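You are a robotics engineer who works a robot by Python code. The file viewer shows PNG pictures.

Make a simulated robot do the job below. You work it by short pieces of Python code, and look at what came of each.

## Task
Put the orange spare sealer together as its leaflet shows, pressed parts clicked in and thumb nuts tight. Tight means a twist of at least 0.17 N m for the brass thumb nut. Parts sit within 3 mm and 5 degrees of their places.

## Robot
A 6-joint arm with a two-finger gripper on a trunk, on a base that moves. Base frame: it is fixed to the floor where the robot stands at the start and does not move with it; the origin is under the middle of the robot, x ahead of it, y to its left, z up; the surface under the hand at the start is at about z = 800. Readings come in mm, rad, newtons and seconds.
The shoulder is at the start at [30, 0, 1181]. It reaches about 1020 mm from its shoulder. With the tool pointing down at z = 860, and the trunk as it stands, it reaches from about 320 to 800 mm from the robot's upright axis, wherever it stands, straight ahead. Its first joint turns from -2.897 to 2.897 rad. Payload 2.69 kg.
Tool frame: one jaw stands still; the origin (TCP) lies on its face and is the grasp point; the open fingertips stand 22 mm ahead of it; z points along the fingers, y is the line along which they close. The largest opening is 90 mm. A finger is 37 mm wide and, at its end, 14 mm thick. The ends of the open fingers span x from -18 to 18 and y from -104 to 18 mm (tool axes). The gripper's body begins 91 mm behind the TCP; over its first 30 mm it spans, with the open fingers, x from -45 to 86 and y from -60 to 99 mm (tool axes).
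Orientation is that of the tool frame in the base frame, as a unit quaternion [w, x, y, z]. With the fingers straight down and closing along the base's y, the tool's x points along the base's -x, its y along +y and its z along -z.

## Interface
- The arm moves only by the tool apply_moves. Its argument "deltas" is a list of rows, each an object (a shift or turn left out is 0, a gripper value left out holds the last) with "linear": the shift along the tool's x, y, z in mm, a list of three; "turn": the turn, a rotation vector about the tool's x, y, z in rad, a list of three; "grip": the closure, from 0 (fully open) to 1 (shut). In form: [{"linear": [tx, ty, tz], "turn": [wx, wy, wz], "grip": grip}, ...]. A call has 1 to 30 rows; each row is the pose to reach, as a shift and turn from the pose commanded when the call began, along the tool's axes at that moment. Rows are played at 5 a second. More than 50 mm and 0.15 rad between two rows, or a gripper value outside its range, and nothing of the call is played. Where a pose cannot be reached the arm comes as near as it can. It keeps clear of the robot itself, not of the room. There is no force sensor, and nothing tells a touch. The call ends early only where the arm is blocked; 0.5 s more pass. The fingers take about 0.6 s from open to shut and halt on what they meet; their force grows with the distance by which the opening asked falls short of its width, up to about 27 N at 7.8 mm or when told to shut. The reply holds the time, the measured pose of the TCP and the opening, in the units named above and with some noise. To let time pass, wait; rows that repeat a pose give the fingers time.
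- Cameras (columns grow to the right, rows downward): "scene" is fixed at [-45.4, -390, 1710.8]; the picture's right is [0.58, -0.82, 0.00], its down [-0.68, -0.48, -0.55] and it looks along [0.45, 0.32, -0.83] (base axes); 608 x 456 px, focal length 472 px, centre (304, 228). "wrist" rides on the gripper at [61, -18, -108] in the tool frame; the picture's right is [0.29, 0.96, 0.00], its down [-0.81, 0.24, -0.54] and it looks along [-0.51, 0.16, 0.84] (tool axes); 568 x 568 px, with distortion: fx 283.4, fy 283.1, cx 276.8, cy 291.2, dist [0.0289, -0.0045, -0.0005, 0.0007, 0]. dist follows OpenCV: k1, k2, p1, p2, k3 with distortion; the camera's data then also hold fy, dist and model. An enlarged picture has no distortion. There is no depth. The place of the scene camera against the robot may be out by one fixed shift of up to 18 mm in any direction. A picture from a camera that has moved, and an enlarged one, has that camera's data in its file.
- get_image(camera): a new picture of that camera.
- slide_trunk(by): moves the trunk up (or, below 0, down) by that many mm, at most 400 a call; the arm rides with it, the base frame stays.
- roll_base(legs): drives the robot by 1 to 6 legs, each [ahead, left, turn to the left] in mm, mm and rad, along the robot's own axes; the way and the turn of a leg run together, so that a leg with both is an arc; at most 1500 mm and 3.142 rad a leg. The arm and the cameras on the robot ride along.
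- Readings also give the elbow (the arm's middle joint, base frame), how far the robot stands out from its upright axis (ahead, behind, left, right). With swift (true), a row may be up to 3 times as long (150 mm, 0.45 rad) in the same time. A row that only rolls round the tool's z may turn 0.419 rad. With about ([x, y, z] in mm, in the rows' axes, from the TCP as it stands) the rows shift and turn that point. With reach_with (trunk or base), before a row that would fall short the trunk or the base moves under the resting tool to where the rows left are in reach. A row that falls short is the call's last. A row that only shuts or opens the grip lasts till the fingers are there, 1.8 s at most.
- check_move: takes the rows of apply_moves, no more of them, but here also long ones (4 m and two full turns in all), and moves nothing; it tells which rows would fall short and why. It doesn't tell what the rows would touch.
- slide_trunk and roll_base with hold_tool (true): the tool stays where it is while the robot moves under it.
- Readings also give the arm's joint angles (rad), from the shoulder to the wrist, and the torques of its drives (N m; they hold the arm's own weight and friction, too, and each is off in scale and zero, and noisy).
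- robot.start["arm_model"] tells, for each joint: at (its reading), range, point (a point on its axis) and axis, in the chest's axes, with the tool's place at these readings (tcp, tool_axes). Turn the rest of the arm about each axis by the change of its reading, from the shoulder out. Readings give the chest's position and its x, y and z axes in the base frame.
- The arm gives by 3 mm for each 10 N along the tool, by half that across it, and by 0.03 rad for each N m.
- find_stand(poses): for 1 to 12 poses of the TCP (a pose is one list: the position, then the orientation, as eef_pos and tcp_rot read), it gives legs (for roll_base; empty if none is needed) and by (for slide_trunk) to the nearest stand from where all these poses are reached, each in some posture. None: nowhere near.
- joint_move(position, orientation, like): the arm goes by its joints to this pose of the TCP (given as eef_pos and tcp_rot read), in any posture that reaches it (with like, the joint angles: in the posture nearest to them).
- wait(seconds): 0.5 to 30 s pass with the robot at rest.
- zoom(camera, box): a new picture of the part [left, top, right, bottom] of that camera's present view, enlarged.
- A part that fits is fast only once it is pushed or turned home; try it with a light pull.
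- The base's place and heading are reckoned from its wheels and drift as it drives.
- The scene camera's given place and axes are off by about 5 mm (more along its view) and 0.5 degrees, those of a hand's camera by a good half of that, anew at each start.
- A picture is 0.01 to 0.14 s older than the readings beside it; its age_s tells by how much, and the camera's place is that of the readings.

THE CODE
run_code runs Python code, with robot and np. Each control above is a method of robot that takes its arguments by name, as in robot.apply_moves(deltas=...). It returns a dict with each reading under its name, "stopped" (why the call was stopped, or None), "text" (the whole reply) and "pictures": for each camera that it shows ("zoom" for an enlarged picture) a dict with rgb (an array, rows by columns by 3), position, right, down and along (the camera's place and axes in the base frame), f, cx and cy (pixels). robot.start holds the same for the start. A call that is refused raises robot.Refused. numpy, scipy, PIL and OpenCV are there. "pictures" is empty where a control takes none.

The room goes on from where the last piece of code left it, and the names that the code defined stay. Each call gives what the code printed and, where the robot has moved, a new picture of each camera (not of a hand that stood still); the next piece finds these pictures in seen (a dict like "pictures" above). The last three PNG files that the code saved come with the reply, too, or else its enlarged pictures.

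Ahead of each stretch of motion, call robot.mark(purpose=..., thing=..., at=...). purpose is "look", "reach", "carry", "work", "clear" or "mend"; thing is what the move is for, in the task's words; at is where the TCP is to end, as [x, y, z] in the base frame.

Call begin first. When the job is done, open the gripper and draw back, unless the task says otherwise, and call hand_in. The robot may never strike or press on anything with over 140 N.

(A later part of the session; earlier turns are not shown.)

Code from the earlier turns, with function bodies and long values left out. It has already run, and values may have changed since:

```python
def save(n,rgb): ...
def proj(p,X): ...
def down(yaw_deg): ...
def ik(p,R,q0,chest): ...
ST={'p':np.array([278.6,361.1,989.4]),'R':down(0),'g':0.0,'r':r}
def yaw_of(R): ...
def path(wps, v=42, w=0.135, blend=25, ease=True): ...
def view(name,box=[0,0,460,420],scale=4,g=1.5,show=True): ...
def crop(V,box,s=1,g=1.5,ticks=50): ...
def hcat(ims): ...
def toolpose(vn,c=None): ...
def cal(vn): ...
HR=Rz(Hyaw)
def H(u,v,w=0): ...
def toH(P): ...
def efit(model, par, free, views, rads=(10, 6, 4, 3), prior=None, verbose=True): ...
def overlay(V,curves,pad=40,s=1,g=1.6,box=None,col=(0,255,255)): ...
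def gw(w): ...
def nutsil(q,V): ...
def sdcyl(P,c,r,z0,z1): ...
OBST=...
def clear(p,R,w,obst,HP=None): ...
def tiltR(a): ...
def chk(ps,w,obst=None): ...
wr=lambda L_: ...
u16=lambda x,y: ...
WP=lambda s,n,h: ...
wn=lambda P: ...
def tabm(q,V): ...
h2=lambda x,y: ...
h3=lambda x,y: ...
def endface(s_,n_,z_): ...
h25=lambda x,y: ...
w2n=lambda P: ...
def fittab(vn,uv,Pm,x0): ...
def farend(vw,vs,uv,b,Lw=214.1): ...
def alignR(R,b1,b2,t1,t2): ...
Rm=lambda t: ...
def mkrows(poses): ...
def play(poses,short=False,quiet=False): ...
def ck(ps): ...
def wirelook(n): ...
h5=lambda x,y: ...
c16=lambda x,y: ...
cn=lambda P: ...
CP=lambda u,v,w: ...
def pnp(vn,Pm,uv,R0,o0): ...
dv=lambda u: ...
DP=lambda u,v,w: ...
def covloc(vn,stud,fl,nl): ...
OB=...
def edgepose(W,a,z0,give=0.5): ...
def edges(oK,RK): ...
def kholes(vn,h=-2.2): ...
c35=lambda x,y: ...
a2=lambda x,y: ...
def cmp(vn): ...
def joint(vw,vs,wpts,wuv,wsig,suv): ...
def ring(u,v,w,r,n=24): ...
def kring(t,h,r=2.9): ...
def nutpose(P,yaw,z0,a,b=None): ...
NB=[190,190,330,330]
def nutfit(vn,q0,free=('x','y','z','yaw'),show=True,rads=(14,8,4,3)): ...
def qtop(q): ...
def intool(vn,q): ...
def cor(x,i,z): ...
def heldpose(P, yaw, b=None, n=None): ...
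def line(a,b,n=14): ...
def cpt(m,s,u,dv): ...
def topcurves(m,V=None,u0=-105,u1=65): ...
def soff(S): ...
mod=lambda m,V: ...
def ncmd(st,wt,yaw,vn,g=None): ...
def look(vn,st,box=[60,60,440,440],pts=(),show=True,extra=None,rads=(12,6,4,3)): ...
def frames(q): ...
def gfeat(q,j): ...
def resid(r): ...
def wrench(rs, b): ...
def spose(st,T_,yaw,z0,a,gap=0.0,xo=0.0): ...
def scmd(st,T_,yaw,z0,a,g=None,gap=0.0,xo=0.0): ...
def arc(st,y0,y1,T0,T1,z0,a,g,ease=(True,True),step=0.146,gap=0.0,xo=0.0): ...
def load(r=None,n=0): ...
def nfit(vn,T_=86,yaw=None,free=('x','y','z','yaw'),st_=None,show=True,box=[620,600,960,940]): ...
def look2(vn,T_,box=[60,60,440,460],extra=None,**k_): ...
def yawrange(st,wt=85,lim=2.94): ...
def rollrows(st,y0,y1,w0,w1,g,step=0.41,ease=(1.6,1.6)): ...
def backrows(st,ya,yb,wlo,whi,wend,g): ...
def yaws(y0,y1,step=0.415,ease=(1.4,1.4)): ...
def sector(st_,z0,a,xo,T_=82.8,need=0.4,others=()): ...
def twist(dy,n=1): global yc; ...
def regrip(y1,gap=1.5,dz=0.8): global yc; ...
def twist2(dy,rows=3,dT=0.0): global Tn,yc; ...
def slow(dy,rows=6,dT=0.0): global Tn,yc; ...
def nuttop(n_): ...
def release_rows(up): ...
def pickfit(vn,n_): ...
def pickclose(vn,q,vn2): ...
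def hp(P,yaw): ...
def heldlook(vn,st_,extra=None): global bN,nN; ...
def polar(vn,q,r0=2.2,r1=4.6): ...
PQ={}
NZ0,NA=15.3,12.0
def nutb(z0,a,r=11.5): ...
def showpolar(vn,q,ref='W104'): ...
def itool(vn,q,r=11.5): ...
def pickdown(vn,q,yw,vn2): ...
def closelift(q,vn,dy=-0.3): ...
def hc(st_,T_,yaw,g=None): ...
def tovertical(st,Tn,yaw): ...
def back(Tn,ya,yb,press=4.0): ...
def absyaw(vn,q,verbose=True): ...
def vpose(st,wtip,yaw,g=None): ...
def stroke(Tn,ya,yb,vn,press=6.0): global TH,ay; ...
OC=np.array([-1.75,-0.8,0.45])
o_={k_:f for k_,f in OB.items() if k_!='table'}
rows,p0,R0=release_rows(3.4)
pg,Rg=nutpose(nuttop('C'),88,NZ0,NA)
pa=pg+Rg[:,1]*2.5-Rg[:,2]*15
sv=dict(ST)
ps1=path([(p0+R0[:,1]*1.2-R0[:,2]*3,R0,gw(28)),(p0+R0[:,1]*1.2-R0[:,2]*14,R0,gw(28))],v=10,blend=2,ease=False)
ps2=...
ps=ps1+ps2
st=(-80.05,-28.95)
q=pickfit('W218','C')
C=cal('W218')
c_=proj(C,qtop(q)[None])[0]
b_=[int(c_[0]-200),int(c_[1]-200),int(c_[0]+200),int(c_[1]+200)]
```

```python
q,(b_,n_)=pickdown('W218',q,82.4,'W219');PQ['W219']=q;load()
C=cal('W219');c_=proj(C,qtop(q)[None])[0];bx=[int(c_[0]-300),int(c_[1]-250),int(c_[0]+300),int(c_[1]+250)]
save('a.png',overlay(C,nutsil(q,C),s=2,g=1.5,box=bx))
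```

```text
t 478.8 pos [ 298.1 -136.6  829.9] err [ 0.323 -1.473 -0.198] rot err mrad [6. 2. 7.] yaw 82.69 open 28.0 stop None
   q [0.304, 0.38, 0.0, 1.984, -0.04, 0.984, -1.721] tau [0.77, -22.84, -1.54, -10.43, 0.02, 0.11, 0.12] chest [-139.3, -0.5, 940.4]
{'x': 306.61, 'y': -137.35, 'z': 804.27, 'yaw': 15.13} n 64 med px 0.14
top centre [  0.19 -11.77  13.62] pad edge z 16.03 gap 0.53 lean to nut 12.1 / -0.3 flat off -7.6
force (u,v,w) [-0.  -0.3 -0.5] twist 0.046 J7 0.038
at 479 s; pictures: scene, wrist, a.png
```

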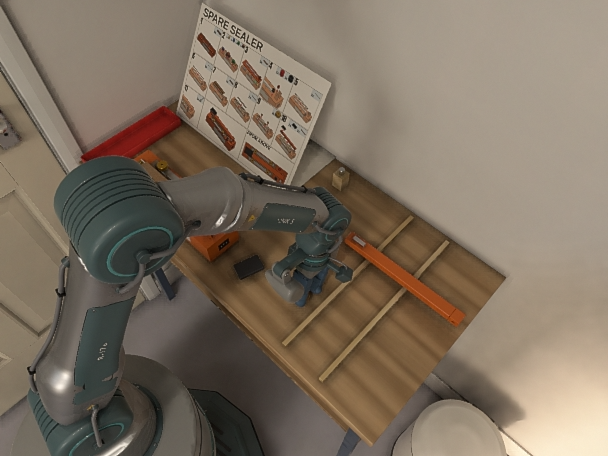

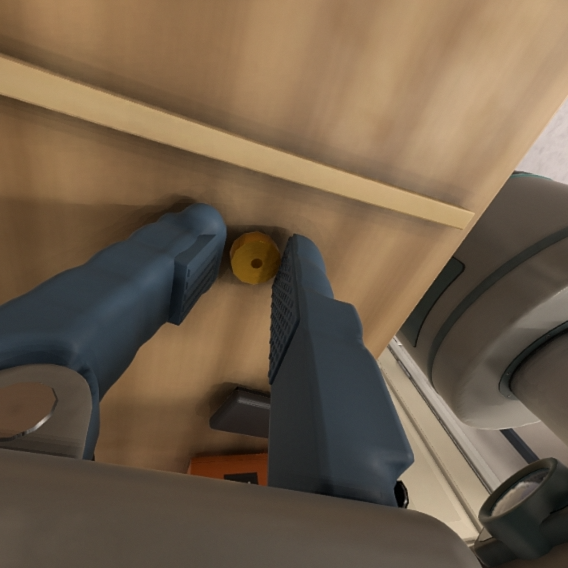

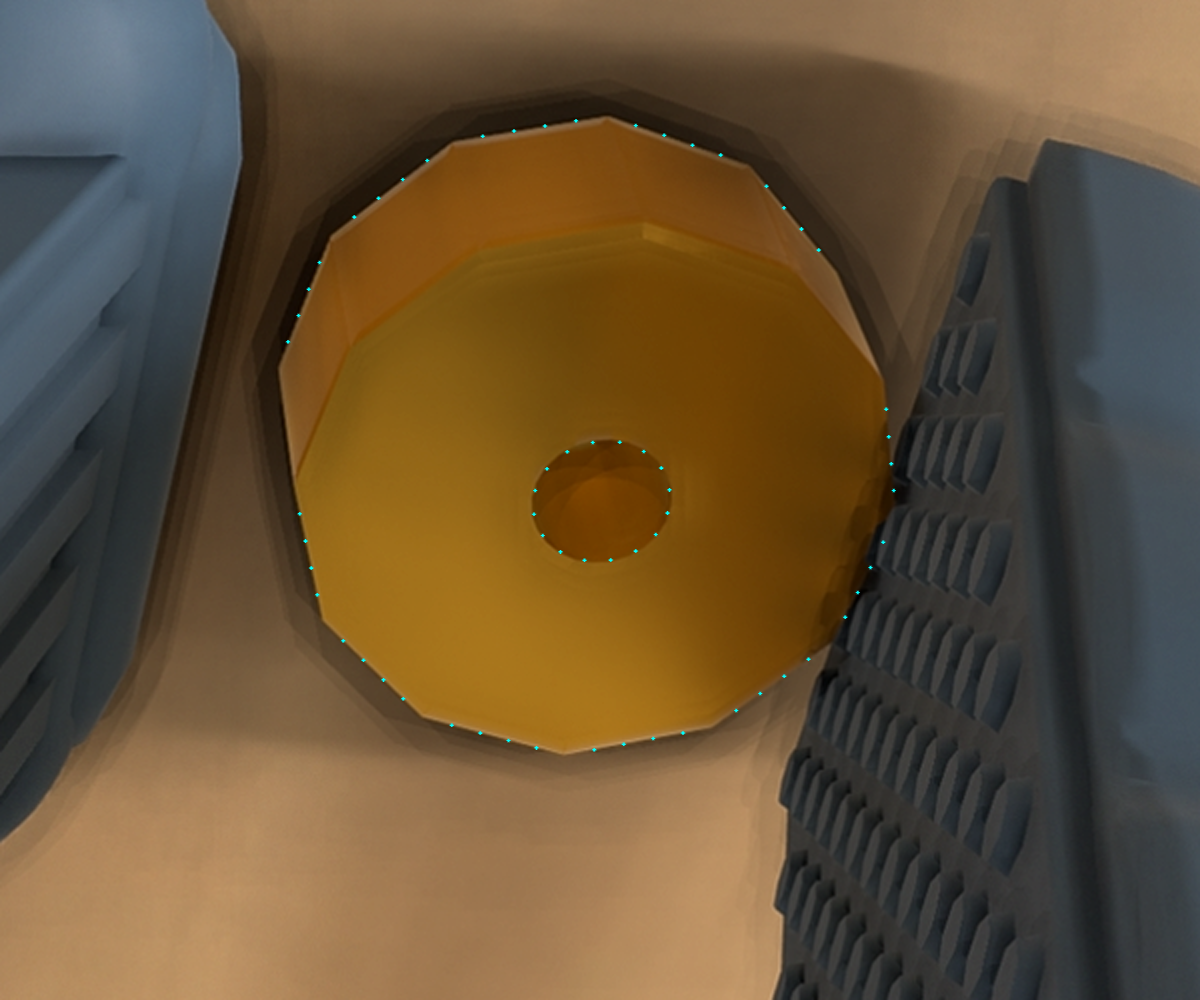

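```python
R0=ST['R'];p1=ST['p']+R0@[0,-0.5,0.6]
play([(p1,R0,ST['g']),(p1,R0,gw(17))],short=True)
assert ST['r']['opening']>20.6
robot.mark(purpose='carry',thing='brass thumb nut',at=H(*st,103).tolist())
play([(p1+[0,0,4],R0,ST['g']),(p1+[0,0,12],R0,ST['g'])])
view('W220',box=NB,scale=6,show=False);q=nutfit('W220',dict(q,z=q['z']+11,rx=0,ry=0),free=('x','y','z','yaw','rx','ry'));bN,nN=itool('W220',q);PQ['W220']=q
C=cal('W220');c_=proj(C,qtop(q)[None])[0];bx=[int(c_[0]-300),int(c_[1]-250),int(c_[0]+300),int(c_[1]+250)]
save('a.png',overlay(C,nutsil(q,C),s=2,g=1.5,box=bx))
FREE=[(-80,-29)];FO=(q['yaw']-yaw_of(ST['R'])+15)%30-15;print(FO)
for y_ in (30,20,10,0,-10,-20,-50,-80,-100,-110,-120):
    p_,R_=heldpose(H(*st,86),y_);o_={k_:f for k_,f in OBST.items() if k_!='sNL'}
    q7=ik(p_,R_,[-0.5,0.3,0,2,0,0.8,np.radians(30-y_)],np.array(ST['r']['chest position']))[0][6]
    print(y_,clear(toH(p_),HR.T@R_,22,o_),'J7 %.2f'%q7)
print(yawrange(st))
```

```text
t 479.4 pos [ 298.6 -136.1  827.5] err [ 0.462 -0.923 -1.907] rot err mrad [4. 3. 3.] yaw 82.43 open 22.1 stop None
t 480.2 pos [ 299.  -136.2  841.3] err [ 0.862 -1.023 -0.107] rot err mrad [5. 2. 3.] yaw 82.44 open 21.9 stop None
   q [0.305, 0.365, 0.0, 1.97, -0.037, 1.016, -1.717] tau [0.83, -22.05, -1.54, -10.46, 0.09, 0.29, 0.07] chest [-139.3, -0.5, 940.4]
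{'x': 307.59, 'y': -136.97, 'z': 817.22, 'yaw': 15.04, 'rx': -0.46, 'ry': -0.15} n 57 med px 0.44
top centre [  0.33 -11.17  12.63] pad edge z 15.14 gap -0.05 lean to nut 12.6 / -0.6 flat off -7.2
-7.1893140163437295
30 (-1.2299888050069683, 'hat') J7 -0.10
20 (-1.1980149841894843, 'hat') J7 0.07
10 (-1.1460088257474652, 'hat') J7 0.25
0 (-0.28231712723116864, 'hat') J7 0.44
-10 (0.32839667859667543, 'hat') J7 0.64
-20 (0.32839667859667543, 'hat') J7 0.85
-50 (0.29553469608981686, 'hat') J7 1.53
-80 (0.8071573078444061, 'hat') J7 2.21
-100 (1.2397636955536058, 'hat') J7 2.62
-110 (0.5396037981887147, 'hat') J7 2.81
-120 (0.1210475851557078, 'hat') J7 2.99
(np.float64(205.95568653791017), np.float64(-130.9434969990139))
at 480 s; pictures: scene, wrist, a.png
```

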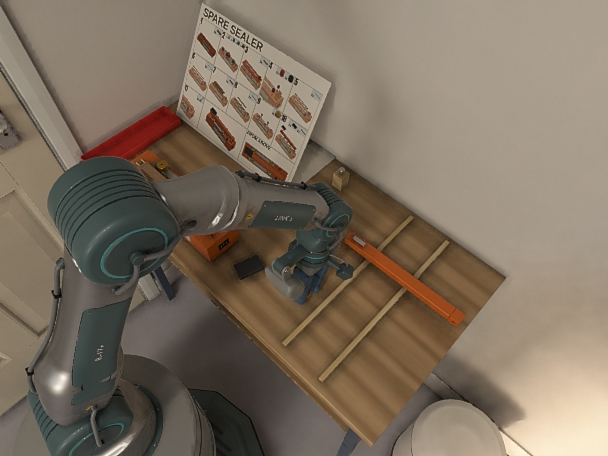

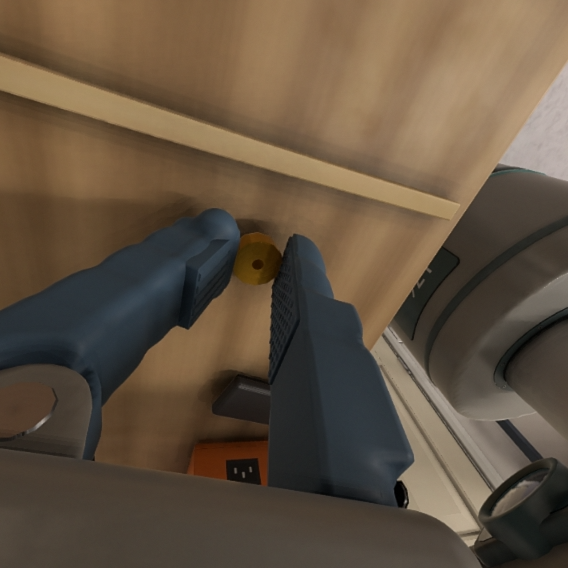

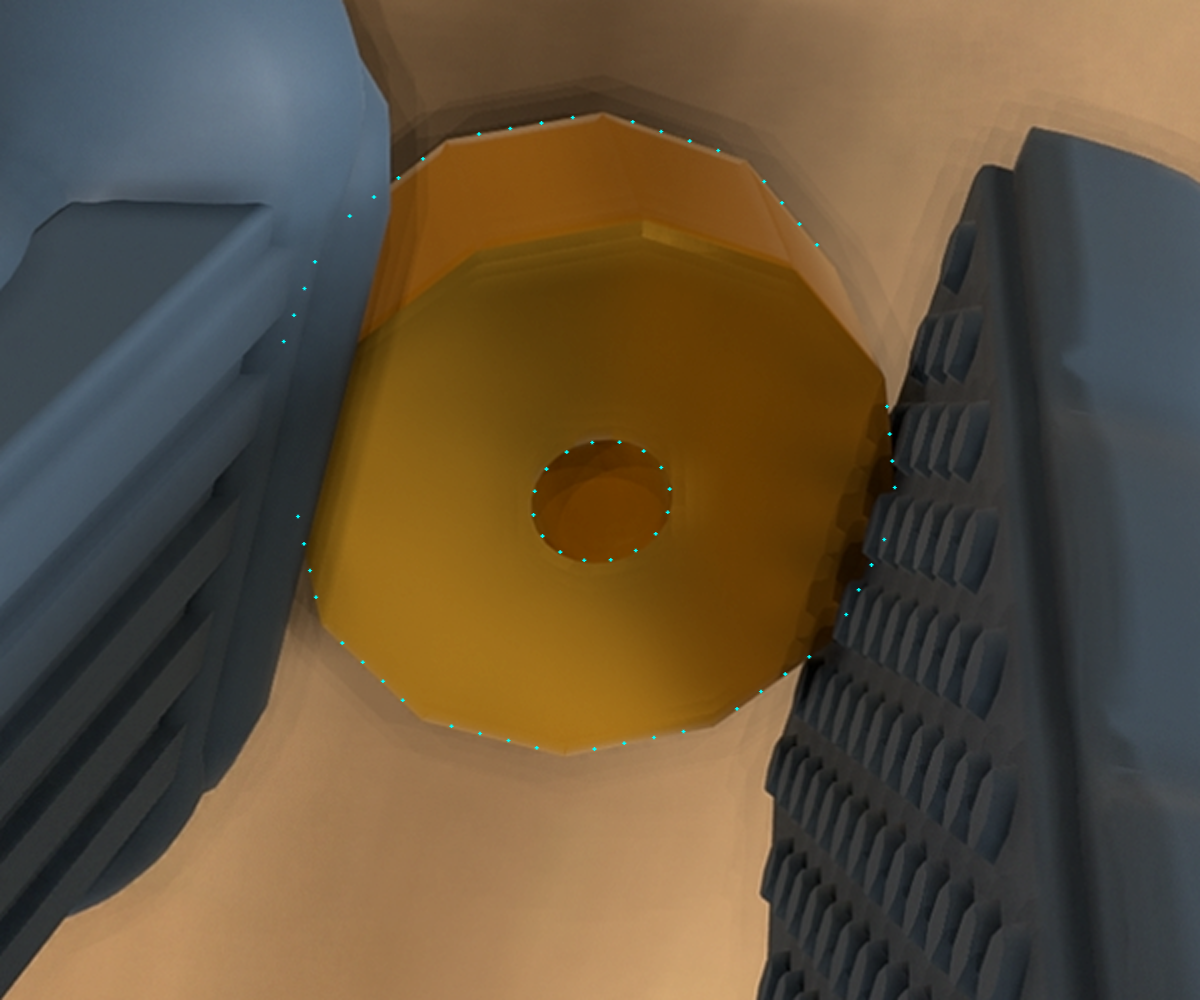

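```python
OCc=np.array([-0.9,-0.6,1.0])
wps=[hp(H(345,34,55),78),hp(H(185,-35,122),45),hp(H(-50,-31,116),4),hp(H(*st,111),0),hp(H(*st,100),0)]
ps=path(wps,v=44,blend=28);chk(ps,22);assert ck(ps)
for p_,R_,_ in ps: print(toH(p_+R_@bN).round(0),end=' ')
play(ps)
qh,b_,n_=heldlook('W221',st);p_,R_=toolpose('W221');print(toH(p_+R_@bN))
```

```text
least clearance (6.1958485602614, 'earN')
13 every row is in reach
[356.  38.  39.] [327.  27.  61.] [290.  12.  77.] [253.  -4.  92.] [216. -20. 108.] [178. -32. 119.] [135. -33. 120.] [ 92. -32. 119.] [ 49. -32. 118.] [  6. -31. 116.] [-38. -30. 115.] [-77. -28. 110.] [-81. -28.  99.] t 484.1 pos [298.3 319.5 913.6] err [-0.84  -2.54   0.807] rot err mrad [ 5. -0.  9.] yaw 0.65 open 21.9 stop None
   q [-0.583, 0.279, 0.0, 1.874, 0.236, 0.866, 0.433] tau [0.98, -22.95, -1.38, -12.0, 0.28, -0.27, 0.13] chest [-138.6, 0.7, 940.7]
view corr [-1.173  0.767 -0.169 -0.861  0.505  1.446] edges px [-0.3, 0.9, None, None, -1.1, 3.5, -0.1, None, -0.9, -0.2] pts []
{'x': 297.04, 'y': 312.74, 'z': 889.31, 'yaw': -7.29, 'rx': -0.1, 'ry': -0.48} n 47 med px 0.15
top centre in tool [  0.54 -11.23  12.01] pad edge z 14.50 gap -0.51 axis [-0.004  0.224 -0.975] flat off -7.9
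top [-79.39 -29.97 100.28] hub [-79.36 -29.85  86.28] offs [-1.86 -0.97  0.71]
[-79.612 -29.783  99.683]
at 484 s; pictures: scene, wrist, a.png
```

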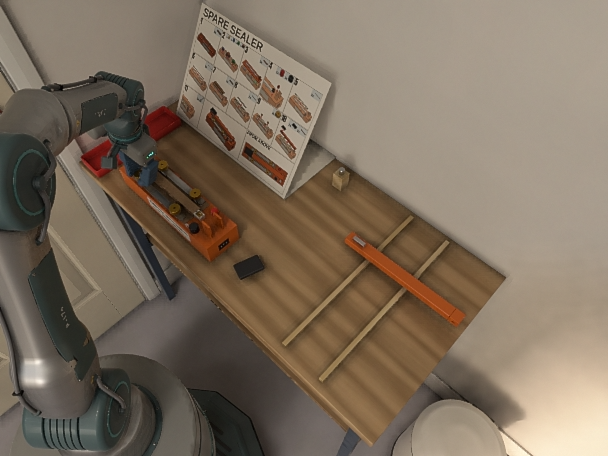

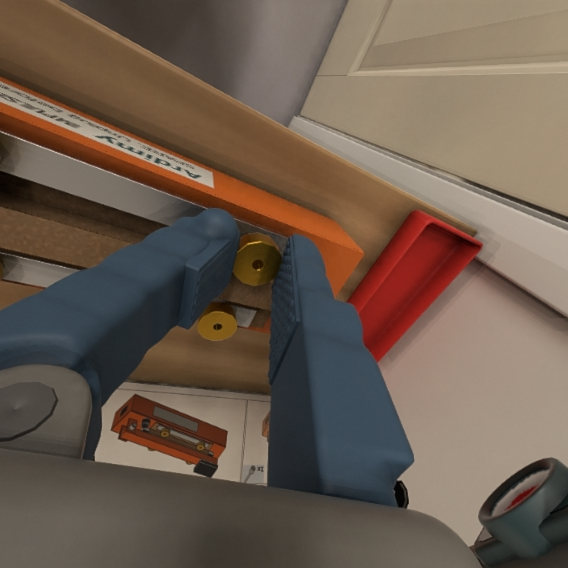

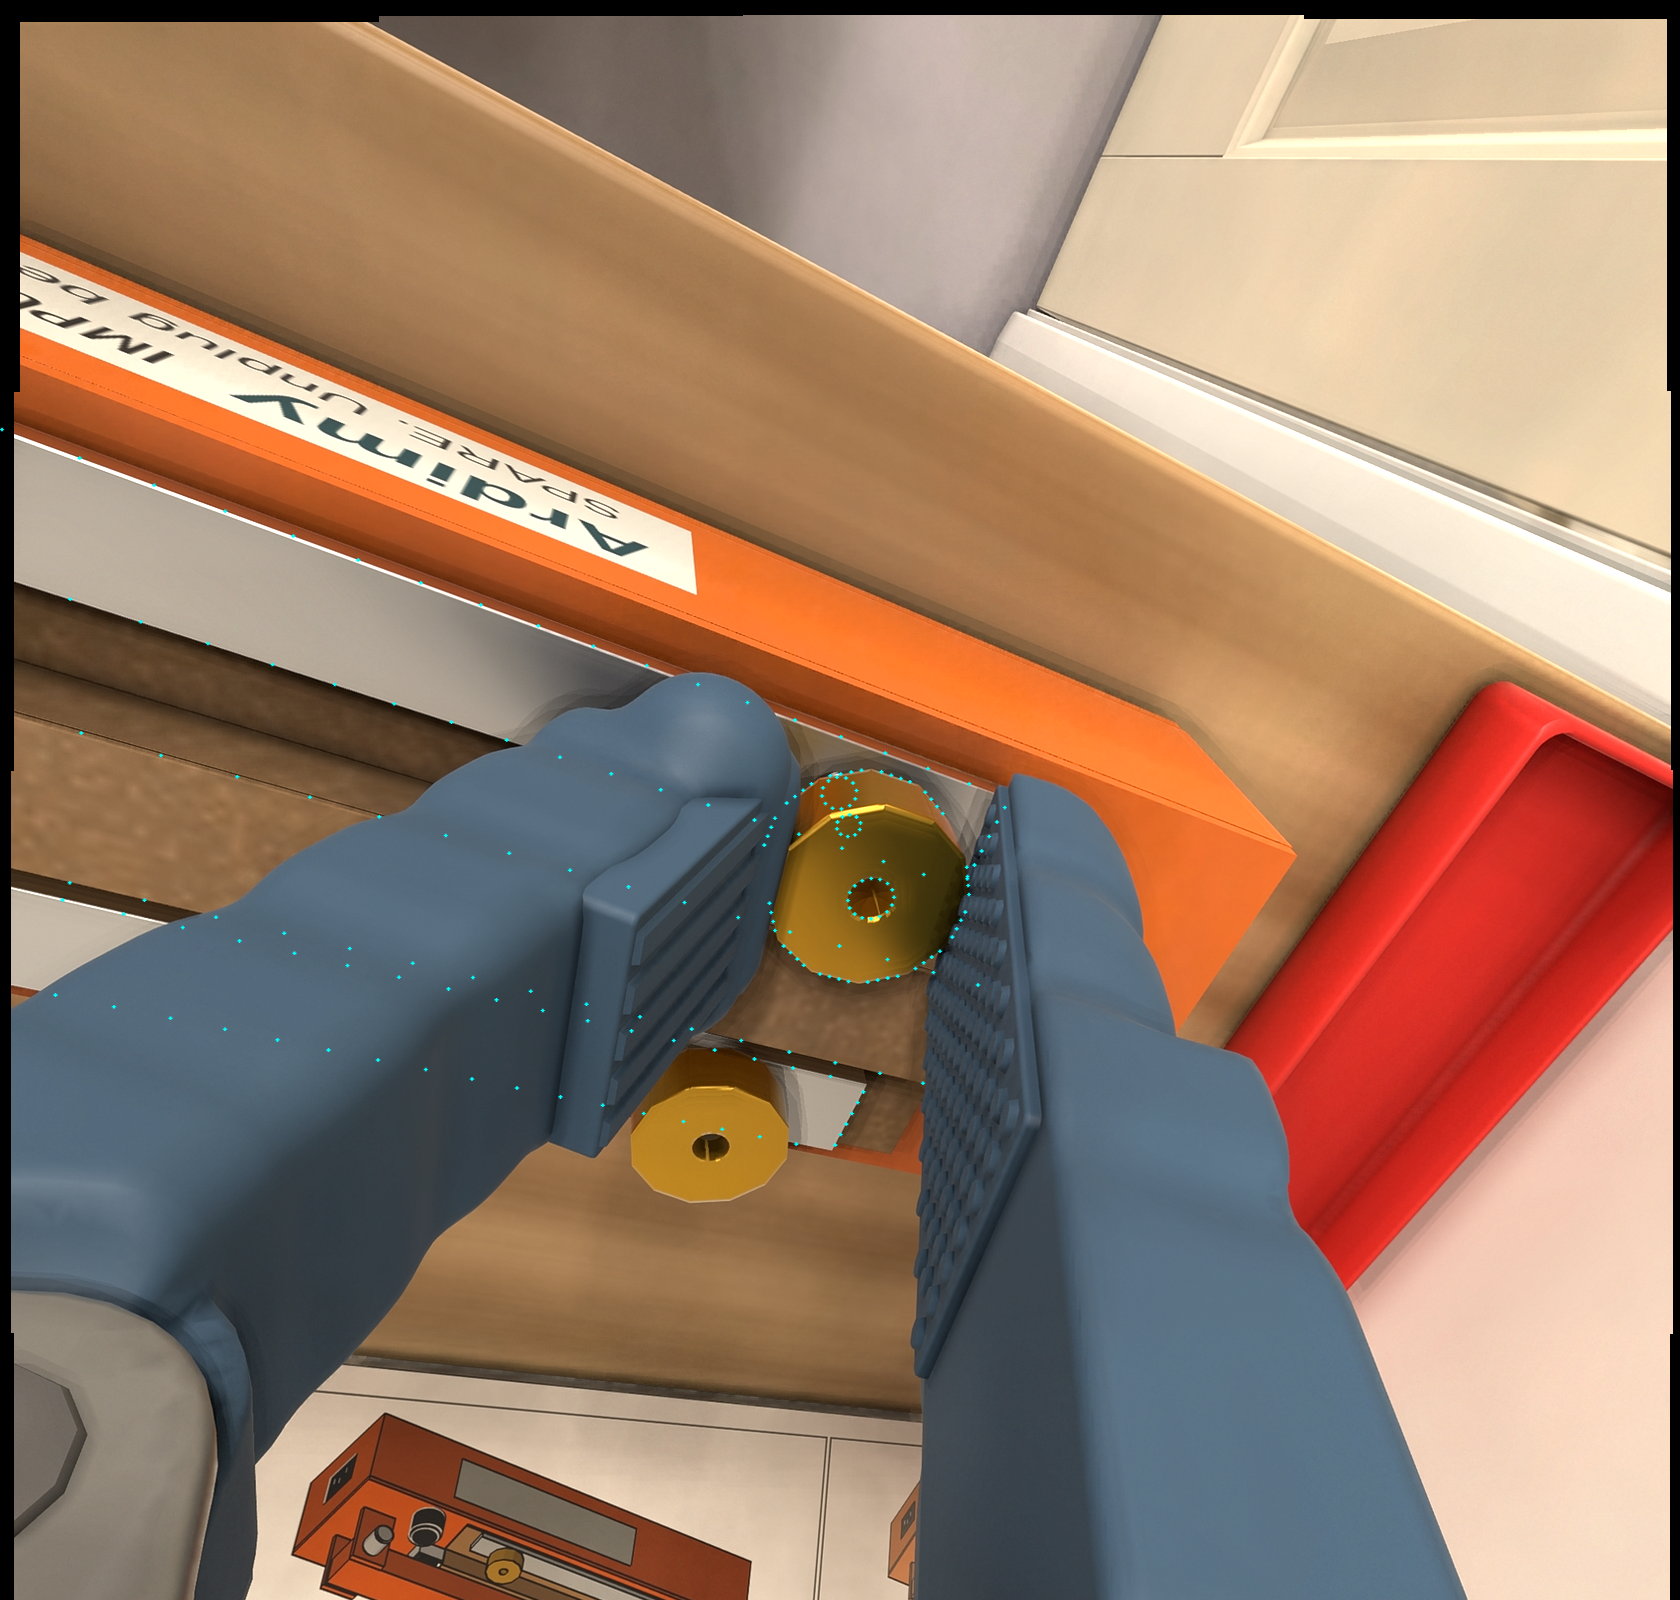

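```python
C=cal('W221');t_=H(-80.05,29.05,83.1)
qq=efit(nutsil,dict(x=t_[0],y=t_[1],z=t_[2]-10,h=10,r=12,yaw=9.9),['x','y','yaw'],[C],rads=(8,5,3,3),verbose=False);print('far-left nut seen at',toH(qtop(qq)).round(2))
d_=toH(qtop(qq))[:2]-np.array([-80.05,29.05])
assert np.abs(d_).max()<1.0
s2=(st[0]+0.5*d_[0],st[1]+0.5*d_[1])
robot.mark(purpose='carry',thing='brass thumb nut',at=heldpose(H(*st,86),0)[0].tolist())
play([ncmd(s2,96.5,0,'W221',ST['g']),ncmd(s2,93.2,0,'W221',ST['g']),ncmd(s2,91.0,0,'W221',ST['g'])]);load()
qh,b_,n_=heldlook('W222',st)
p_,R_=toolpose('W222');print(toH(p_+R_@bN))
C=cal('W222');qq=efit(nutsil,dict(x=t_[0],y=t_[1],z=t_[2]-10,h=10,r=12,yaw=9.9),['x','y','yaw'],[C],rads=(8,5,3,3),verbose=False);print('far-left nut seen at',toH(qtop(qq)).round(2))
```

```text
far-left nut seen at [-79.85  28.27  83.1 ]
t 484.9 pos [298.2 321.7 904.1] err [-1.502 -0.664  0.018] rot err mrad [ 5. -0.  7.] yaw 0.06 open 21.9 stop None
   q [-0.583, 0.291, 0.0, 1.883, 0.239, 0.846, 0.435] tau [0.94, -22.93, -1.18, -11.89, 0.22, -0.48, 0.06] chest [-138.6, 0.7, 940.7]
force (u,v,w) [ 0.2 -0.9  0.3] twist -0.006 J7 -0.021
view corr [-0.26  -0.174  0.045 -1.048  0.208  1.115] edges px [-0.3, 1.0, None, None, -0.9, 1.3, 0.0, None, -1.0, 0.1] pts []
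{'x': 297.79, 'y': 313.12, 'z': 880.75, 'yaw': -7.28, 'rx': -0.02, 'ry': -0.46} n 47 med px 0.11
top centre in tool [  0.57 -11.23  11.94] pad edge z 14.43 gap -0.51 axis [-0.003  0.22  -0.976] flat off -7.3
top [-79.85 -29.28  91.72] hub [-79.85 -29.17  77.72] offs [-1.56 -0.88  0.78]
[-80.093 -29.065  91.055]
far-left nut seen at [-79.87  28.31  83.1 ]
at 485 s; pictures: scene, wrist, a.png
```

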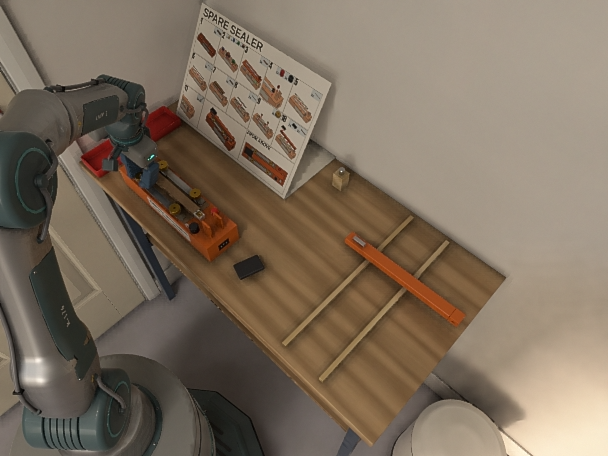

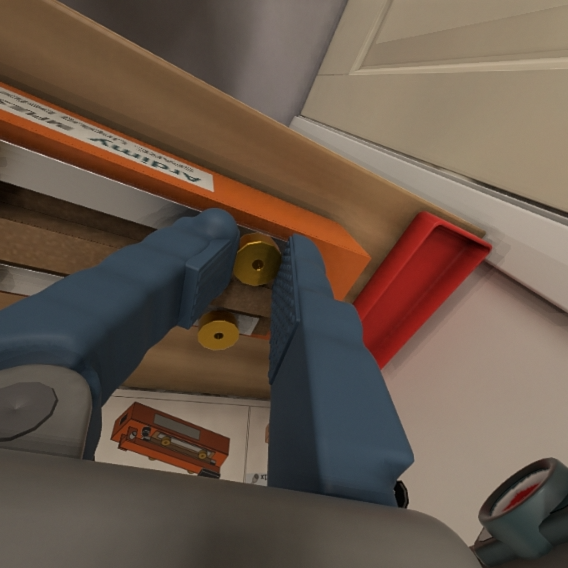

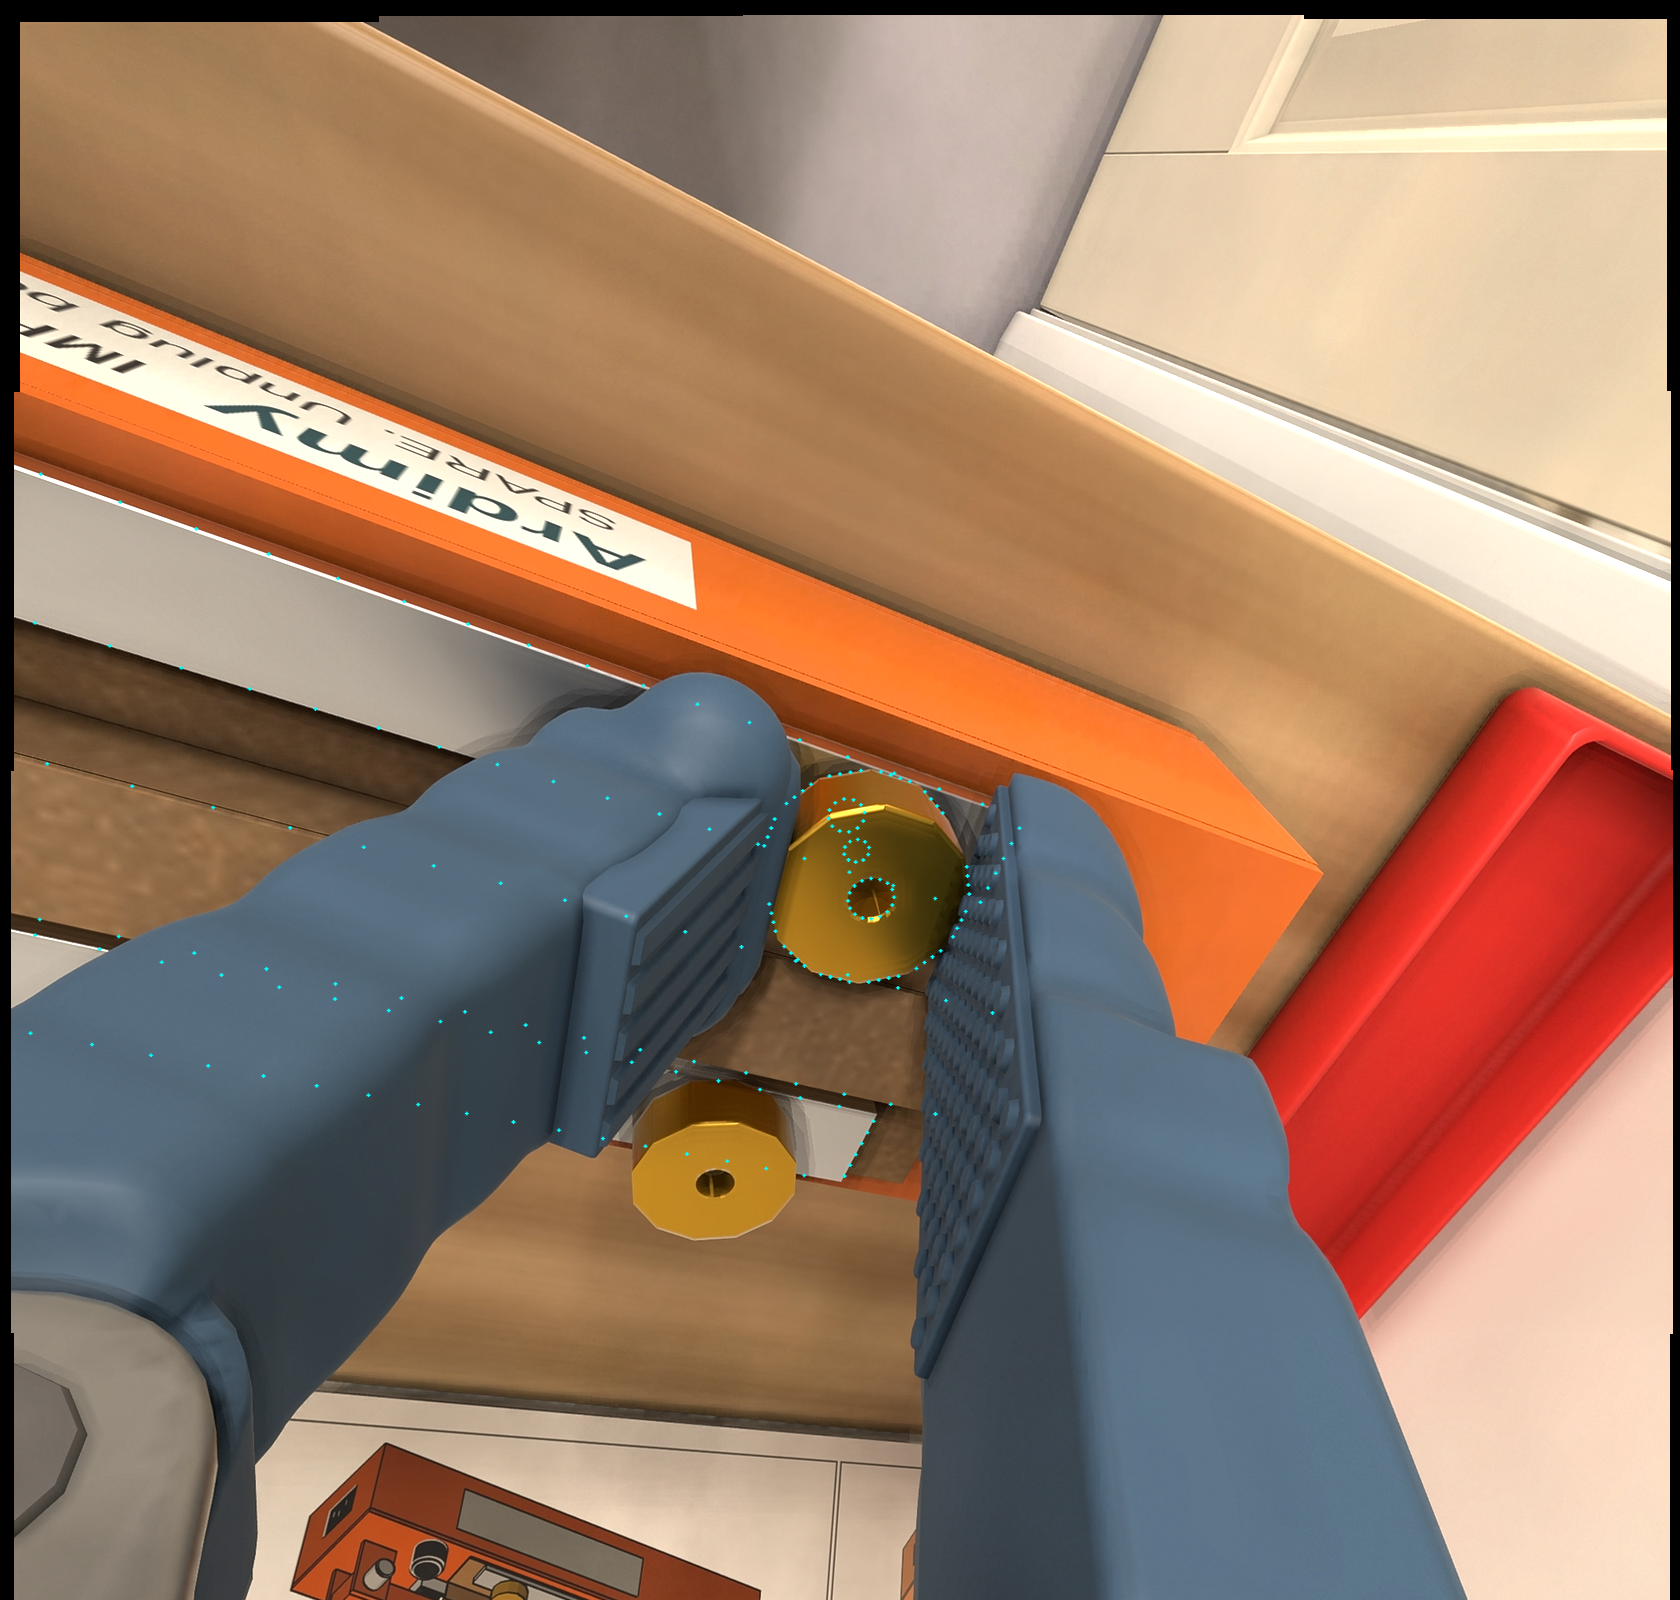

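```python
bN=0.5*(bN+b_)
OC=np.array([-1.4,-0.9,0.8])
robot.mark(purpose='work',thing='brass thumb nut',at=heldpose(H(*st,85.8),-113)[0].tolist())
play([hc(st,88.0,-1,ST['g']),hc(st,85.9,-4,ST['g'])],short=True);load()
ys=yaws(-4,-113,step=0.146,ease=(1.2,1.5))
ps=[hc(st,85.9-0.25*(-4-y_)/109,y_,ST['g']) for y_ in ys];assert ck(ps)
play(ps);load()
q_=look2('W223',86.1,st_=st,yaw=yaw_of(ST['R'])+FO);PQ['W223']=q_;absyaw('W223',q_);showpolar('W223',q_)
```

```text
t 485.7 pos [299.4 320.8 899.4] err [-0.939 -1.602  0.839] rot err mrad [ 6. -1.  5.] yaw -3.74 open 21.9 stop None
force (u,v,w) [1.8 0.4 1.3] twist 0.014 J7 0.019
15 every row is in reach
t 488.9 pos [306.  309.5 900. ] err [-0.945 -1.182  1.689] rot err mrad [-2.  1.  7.] yaw -112.54 open 21.9 stop None
   q [-0.735, 0.319, 0.0, 1.855, -0.265, 0.902, 2.861] tau [1.24, -22.38, -1.36, -11.59, -0.24, -0.19, 0.1] chest [-138.7, 1.0, 940.7]
force (u,v,w) [-0.3 -0.6  1.1] twist 0.033 J7 0.018
view corr [-1.259  0.431  0.14  -0.98   0.436  1.28 ] edges px [-0.5, 0.9, 0.0, 2.3, -0.4, 0.9, -0.2, None, 1.0, -0.2] pts []
offs [-2.   -0.44  1.97]
nut top [-80.36 -29.57  86.46] in tool [  0.55 -11.23  12.63] pad edge z 15.27 gap -0.47 yaw mod 30 0.3 flat off -7.1 err 0.48 n 48
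W223 abs yaw 180.3 scores [(0.61, 180), (0.54, 270), (0.39, 90)]
at 489 s; pictures: scene, wrist, a.png, b.png
```

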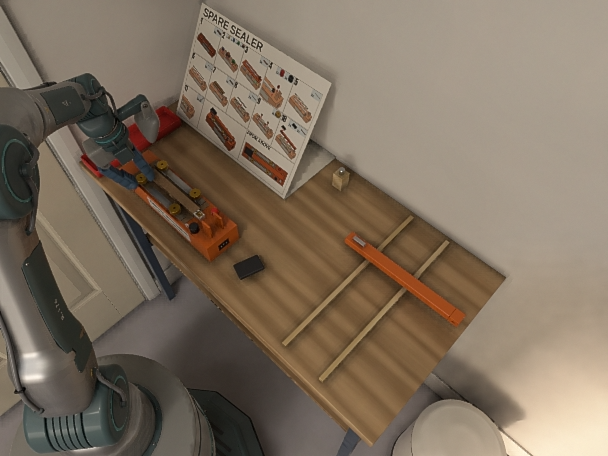

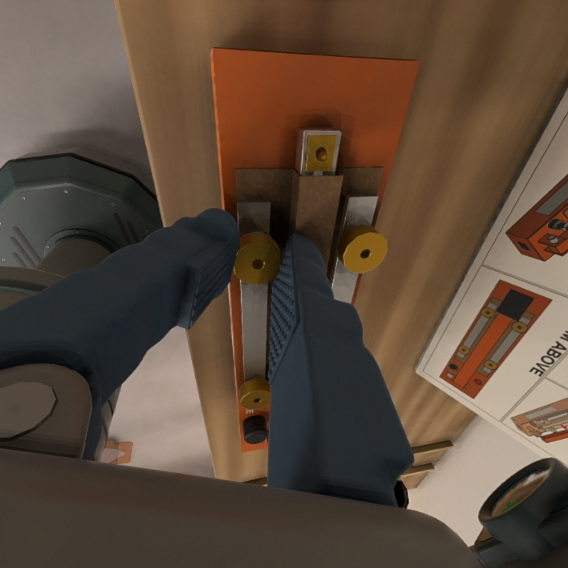

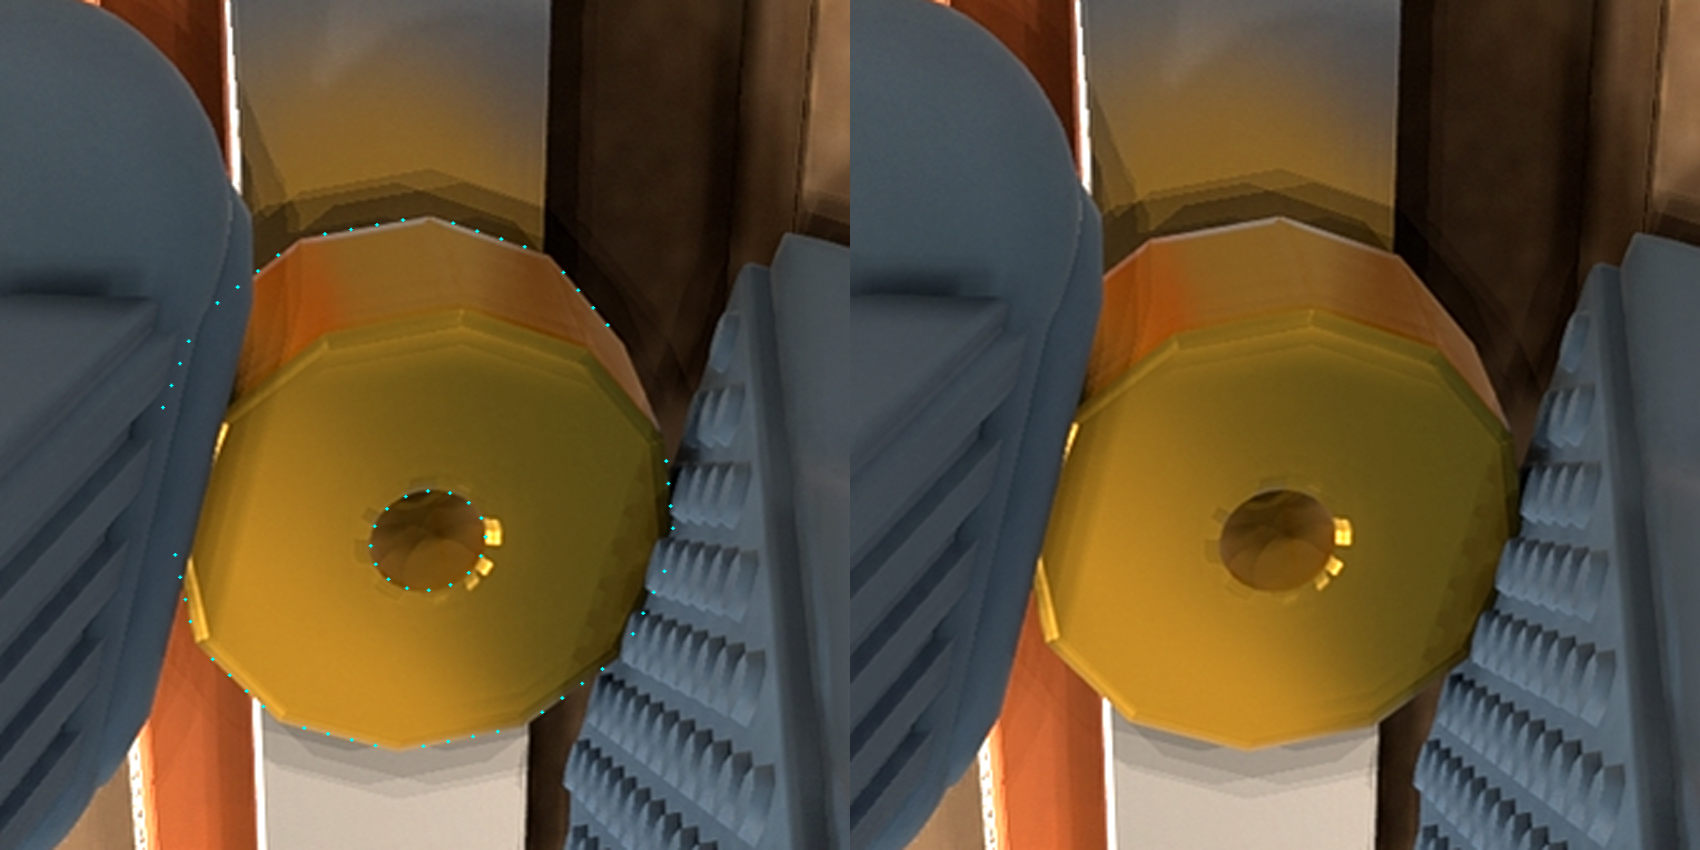

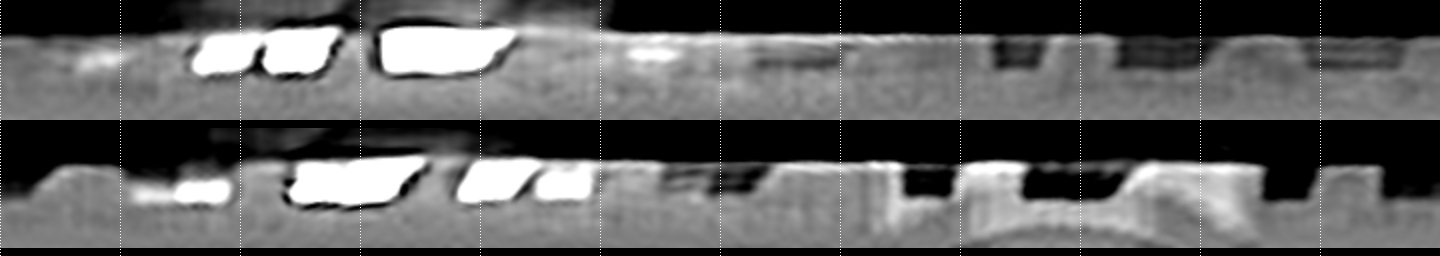

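```python
Y0,Y1=yawrange(st);Tn=86.3;TH=109;ay=180.3;OC=np.array([-1.4,-1.1,0.8]);g_=gw(26.5)
ps=tovertical(st,Tn,-113)
ob=dict(OBST);ob['nut']=lambda P:sdcyl(P,st,11.8,76,86.3)
for p_,R_,_ in ps[:6]: print(toH(p_).round(1),'%.0f'%yaw_of(R_),clear(toH(p_+OC),HR.T@R_,26.5,ob))
assert ck(ps)
robot.mark(purpose='work',thing='brass thumb nut',at=(ps[-1][0]+OC).tolist())
play(ps)
q_=look2('W224',Tn,st_=st);PQ['W224']=q_;absyaw('W224',q_)
```

```text
[-78.7 -19.8  99.3] -113 (-0.33904032537454043, 'hat')
[-78.8 -19.9 104.9] -113 (1.0233671186934927, 'nut')
[-78.4 -18.9 113. ] -111 (4.360643215308773, 'nut')
[-80.3 -24.8 113.3] -107 (4.216748187074408, 'nut')
[-81.4 -28.1 113.6] -101 (4.499999999999979, 'nut')
[-81.3 -28.1 113.5] -88 (4.413043478260853, 'nut')
20 every row is in reach
t 493.6 pos [297.5 313.2 912. ] err [-1.788 -1.545  1.371] rot err mrad [3. 3. 6.] yaw -153.76 open 27.0 stop None
   q [-0.651, 0.337, 0.0, 1.777, 0.003, 1.028, -2.95] tau [0.75, -24.03, -1.51, -11.8, 0.0, -0.13, 0.08] chest [-138.5, 0.9, 940.7]
view corr [-0.032 -0.143 -0.311  0.739  0.703  0.065] edges px [-0.1, 0.4, 0.5, -2.0, -0.7, 0.8, 0.1, None, -0.2, -0.1] pts []
offs [-1.29 -1.82  1.39]
nut top [-80.27 -29.17  86.49] in tool [ 0.25 -0.49 26.5 ] pad edge z 26.57 gap -11.51 yaw mod 30 0.5 flat off 4.3 err 0.88 n 53
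W224 abs yaw 180.5 scores [(0.14, 181), (0.14, 151), (0.1, 241)]
at 494 s; pictures: scene, wrist, a.png
```

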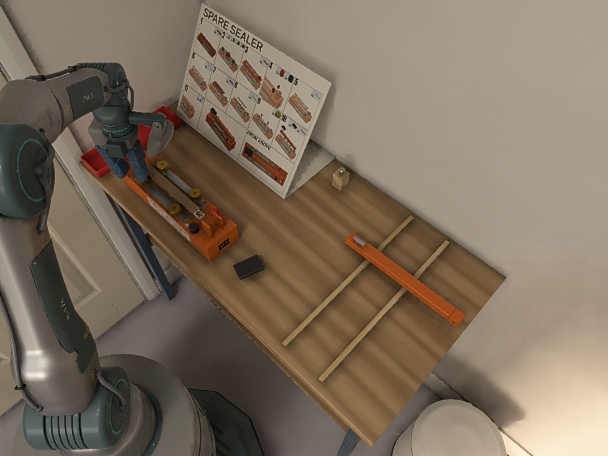

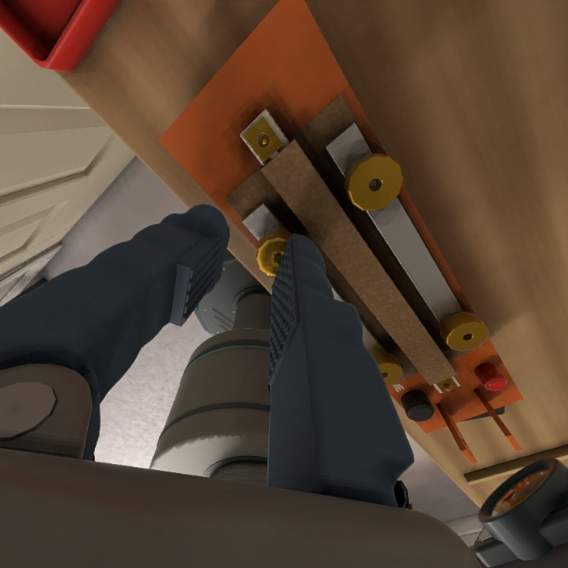

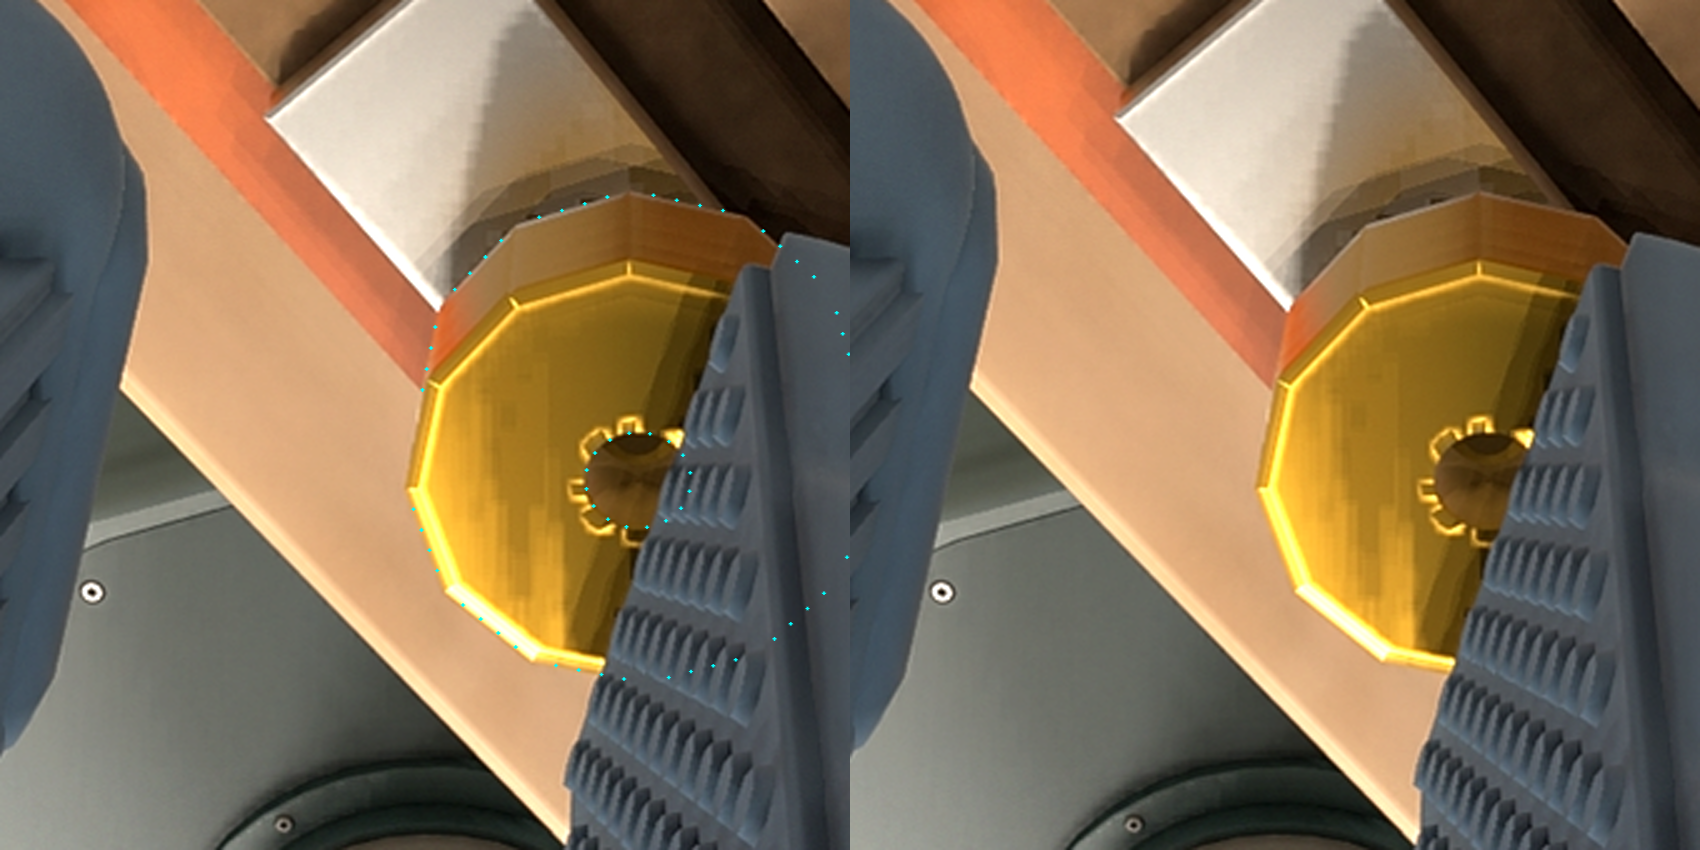

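```python
OC=np.array([-0.2,-1.4,1.0]);Tn=86.25
Tn,q_=stroke(Tn,Y0,Y1,'W225',press=5.8)
```

```text
force (u,v,w) [ 2.3  2.  14.2] twist 0.031 J7 0.016
view corr [ 0.149  0.218 -0.262  0.094  1.02   1.77 ] edges px [-0.0, 1.7, 0.1, None, -0.2, 0.8, -0.2, 1.3, -0.9, -0.4] pts []
offs [-0.3  -1.53  5.81]
nut top [-79.58 -28.93  83.44] in tool [-0.42  0.57 24.66] pad edge z 24.76 gap -12.57 yaw mod 30 29.4 flat off 10.0 err 1.43 n 45
W225 abs yaw 119.4 scores [(0.15, 119), (0.11, 149), (0.05, 209)]
slip 6.0 total 440 abs 209.4
tip [-80.2  -29.44  84.47] split tab expected at px 450
at 498 s; pictures: scene, wrist, a.png, b.png
```

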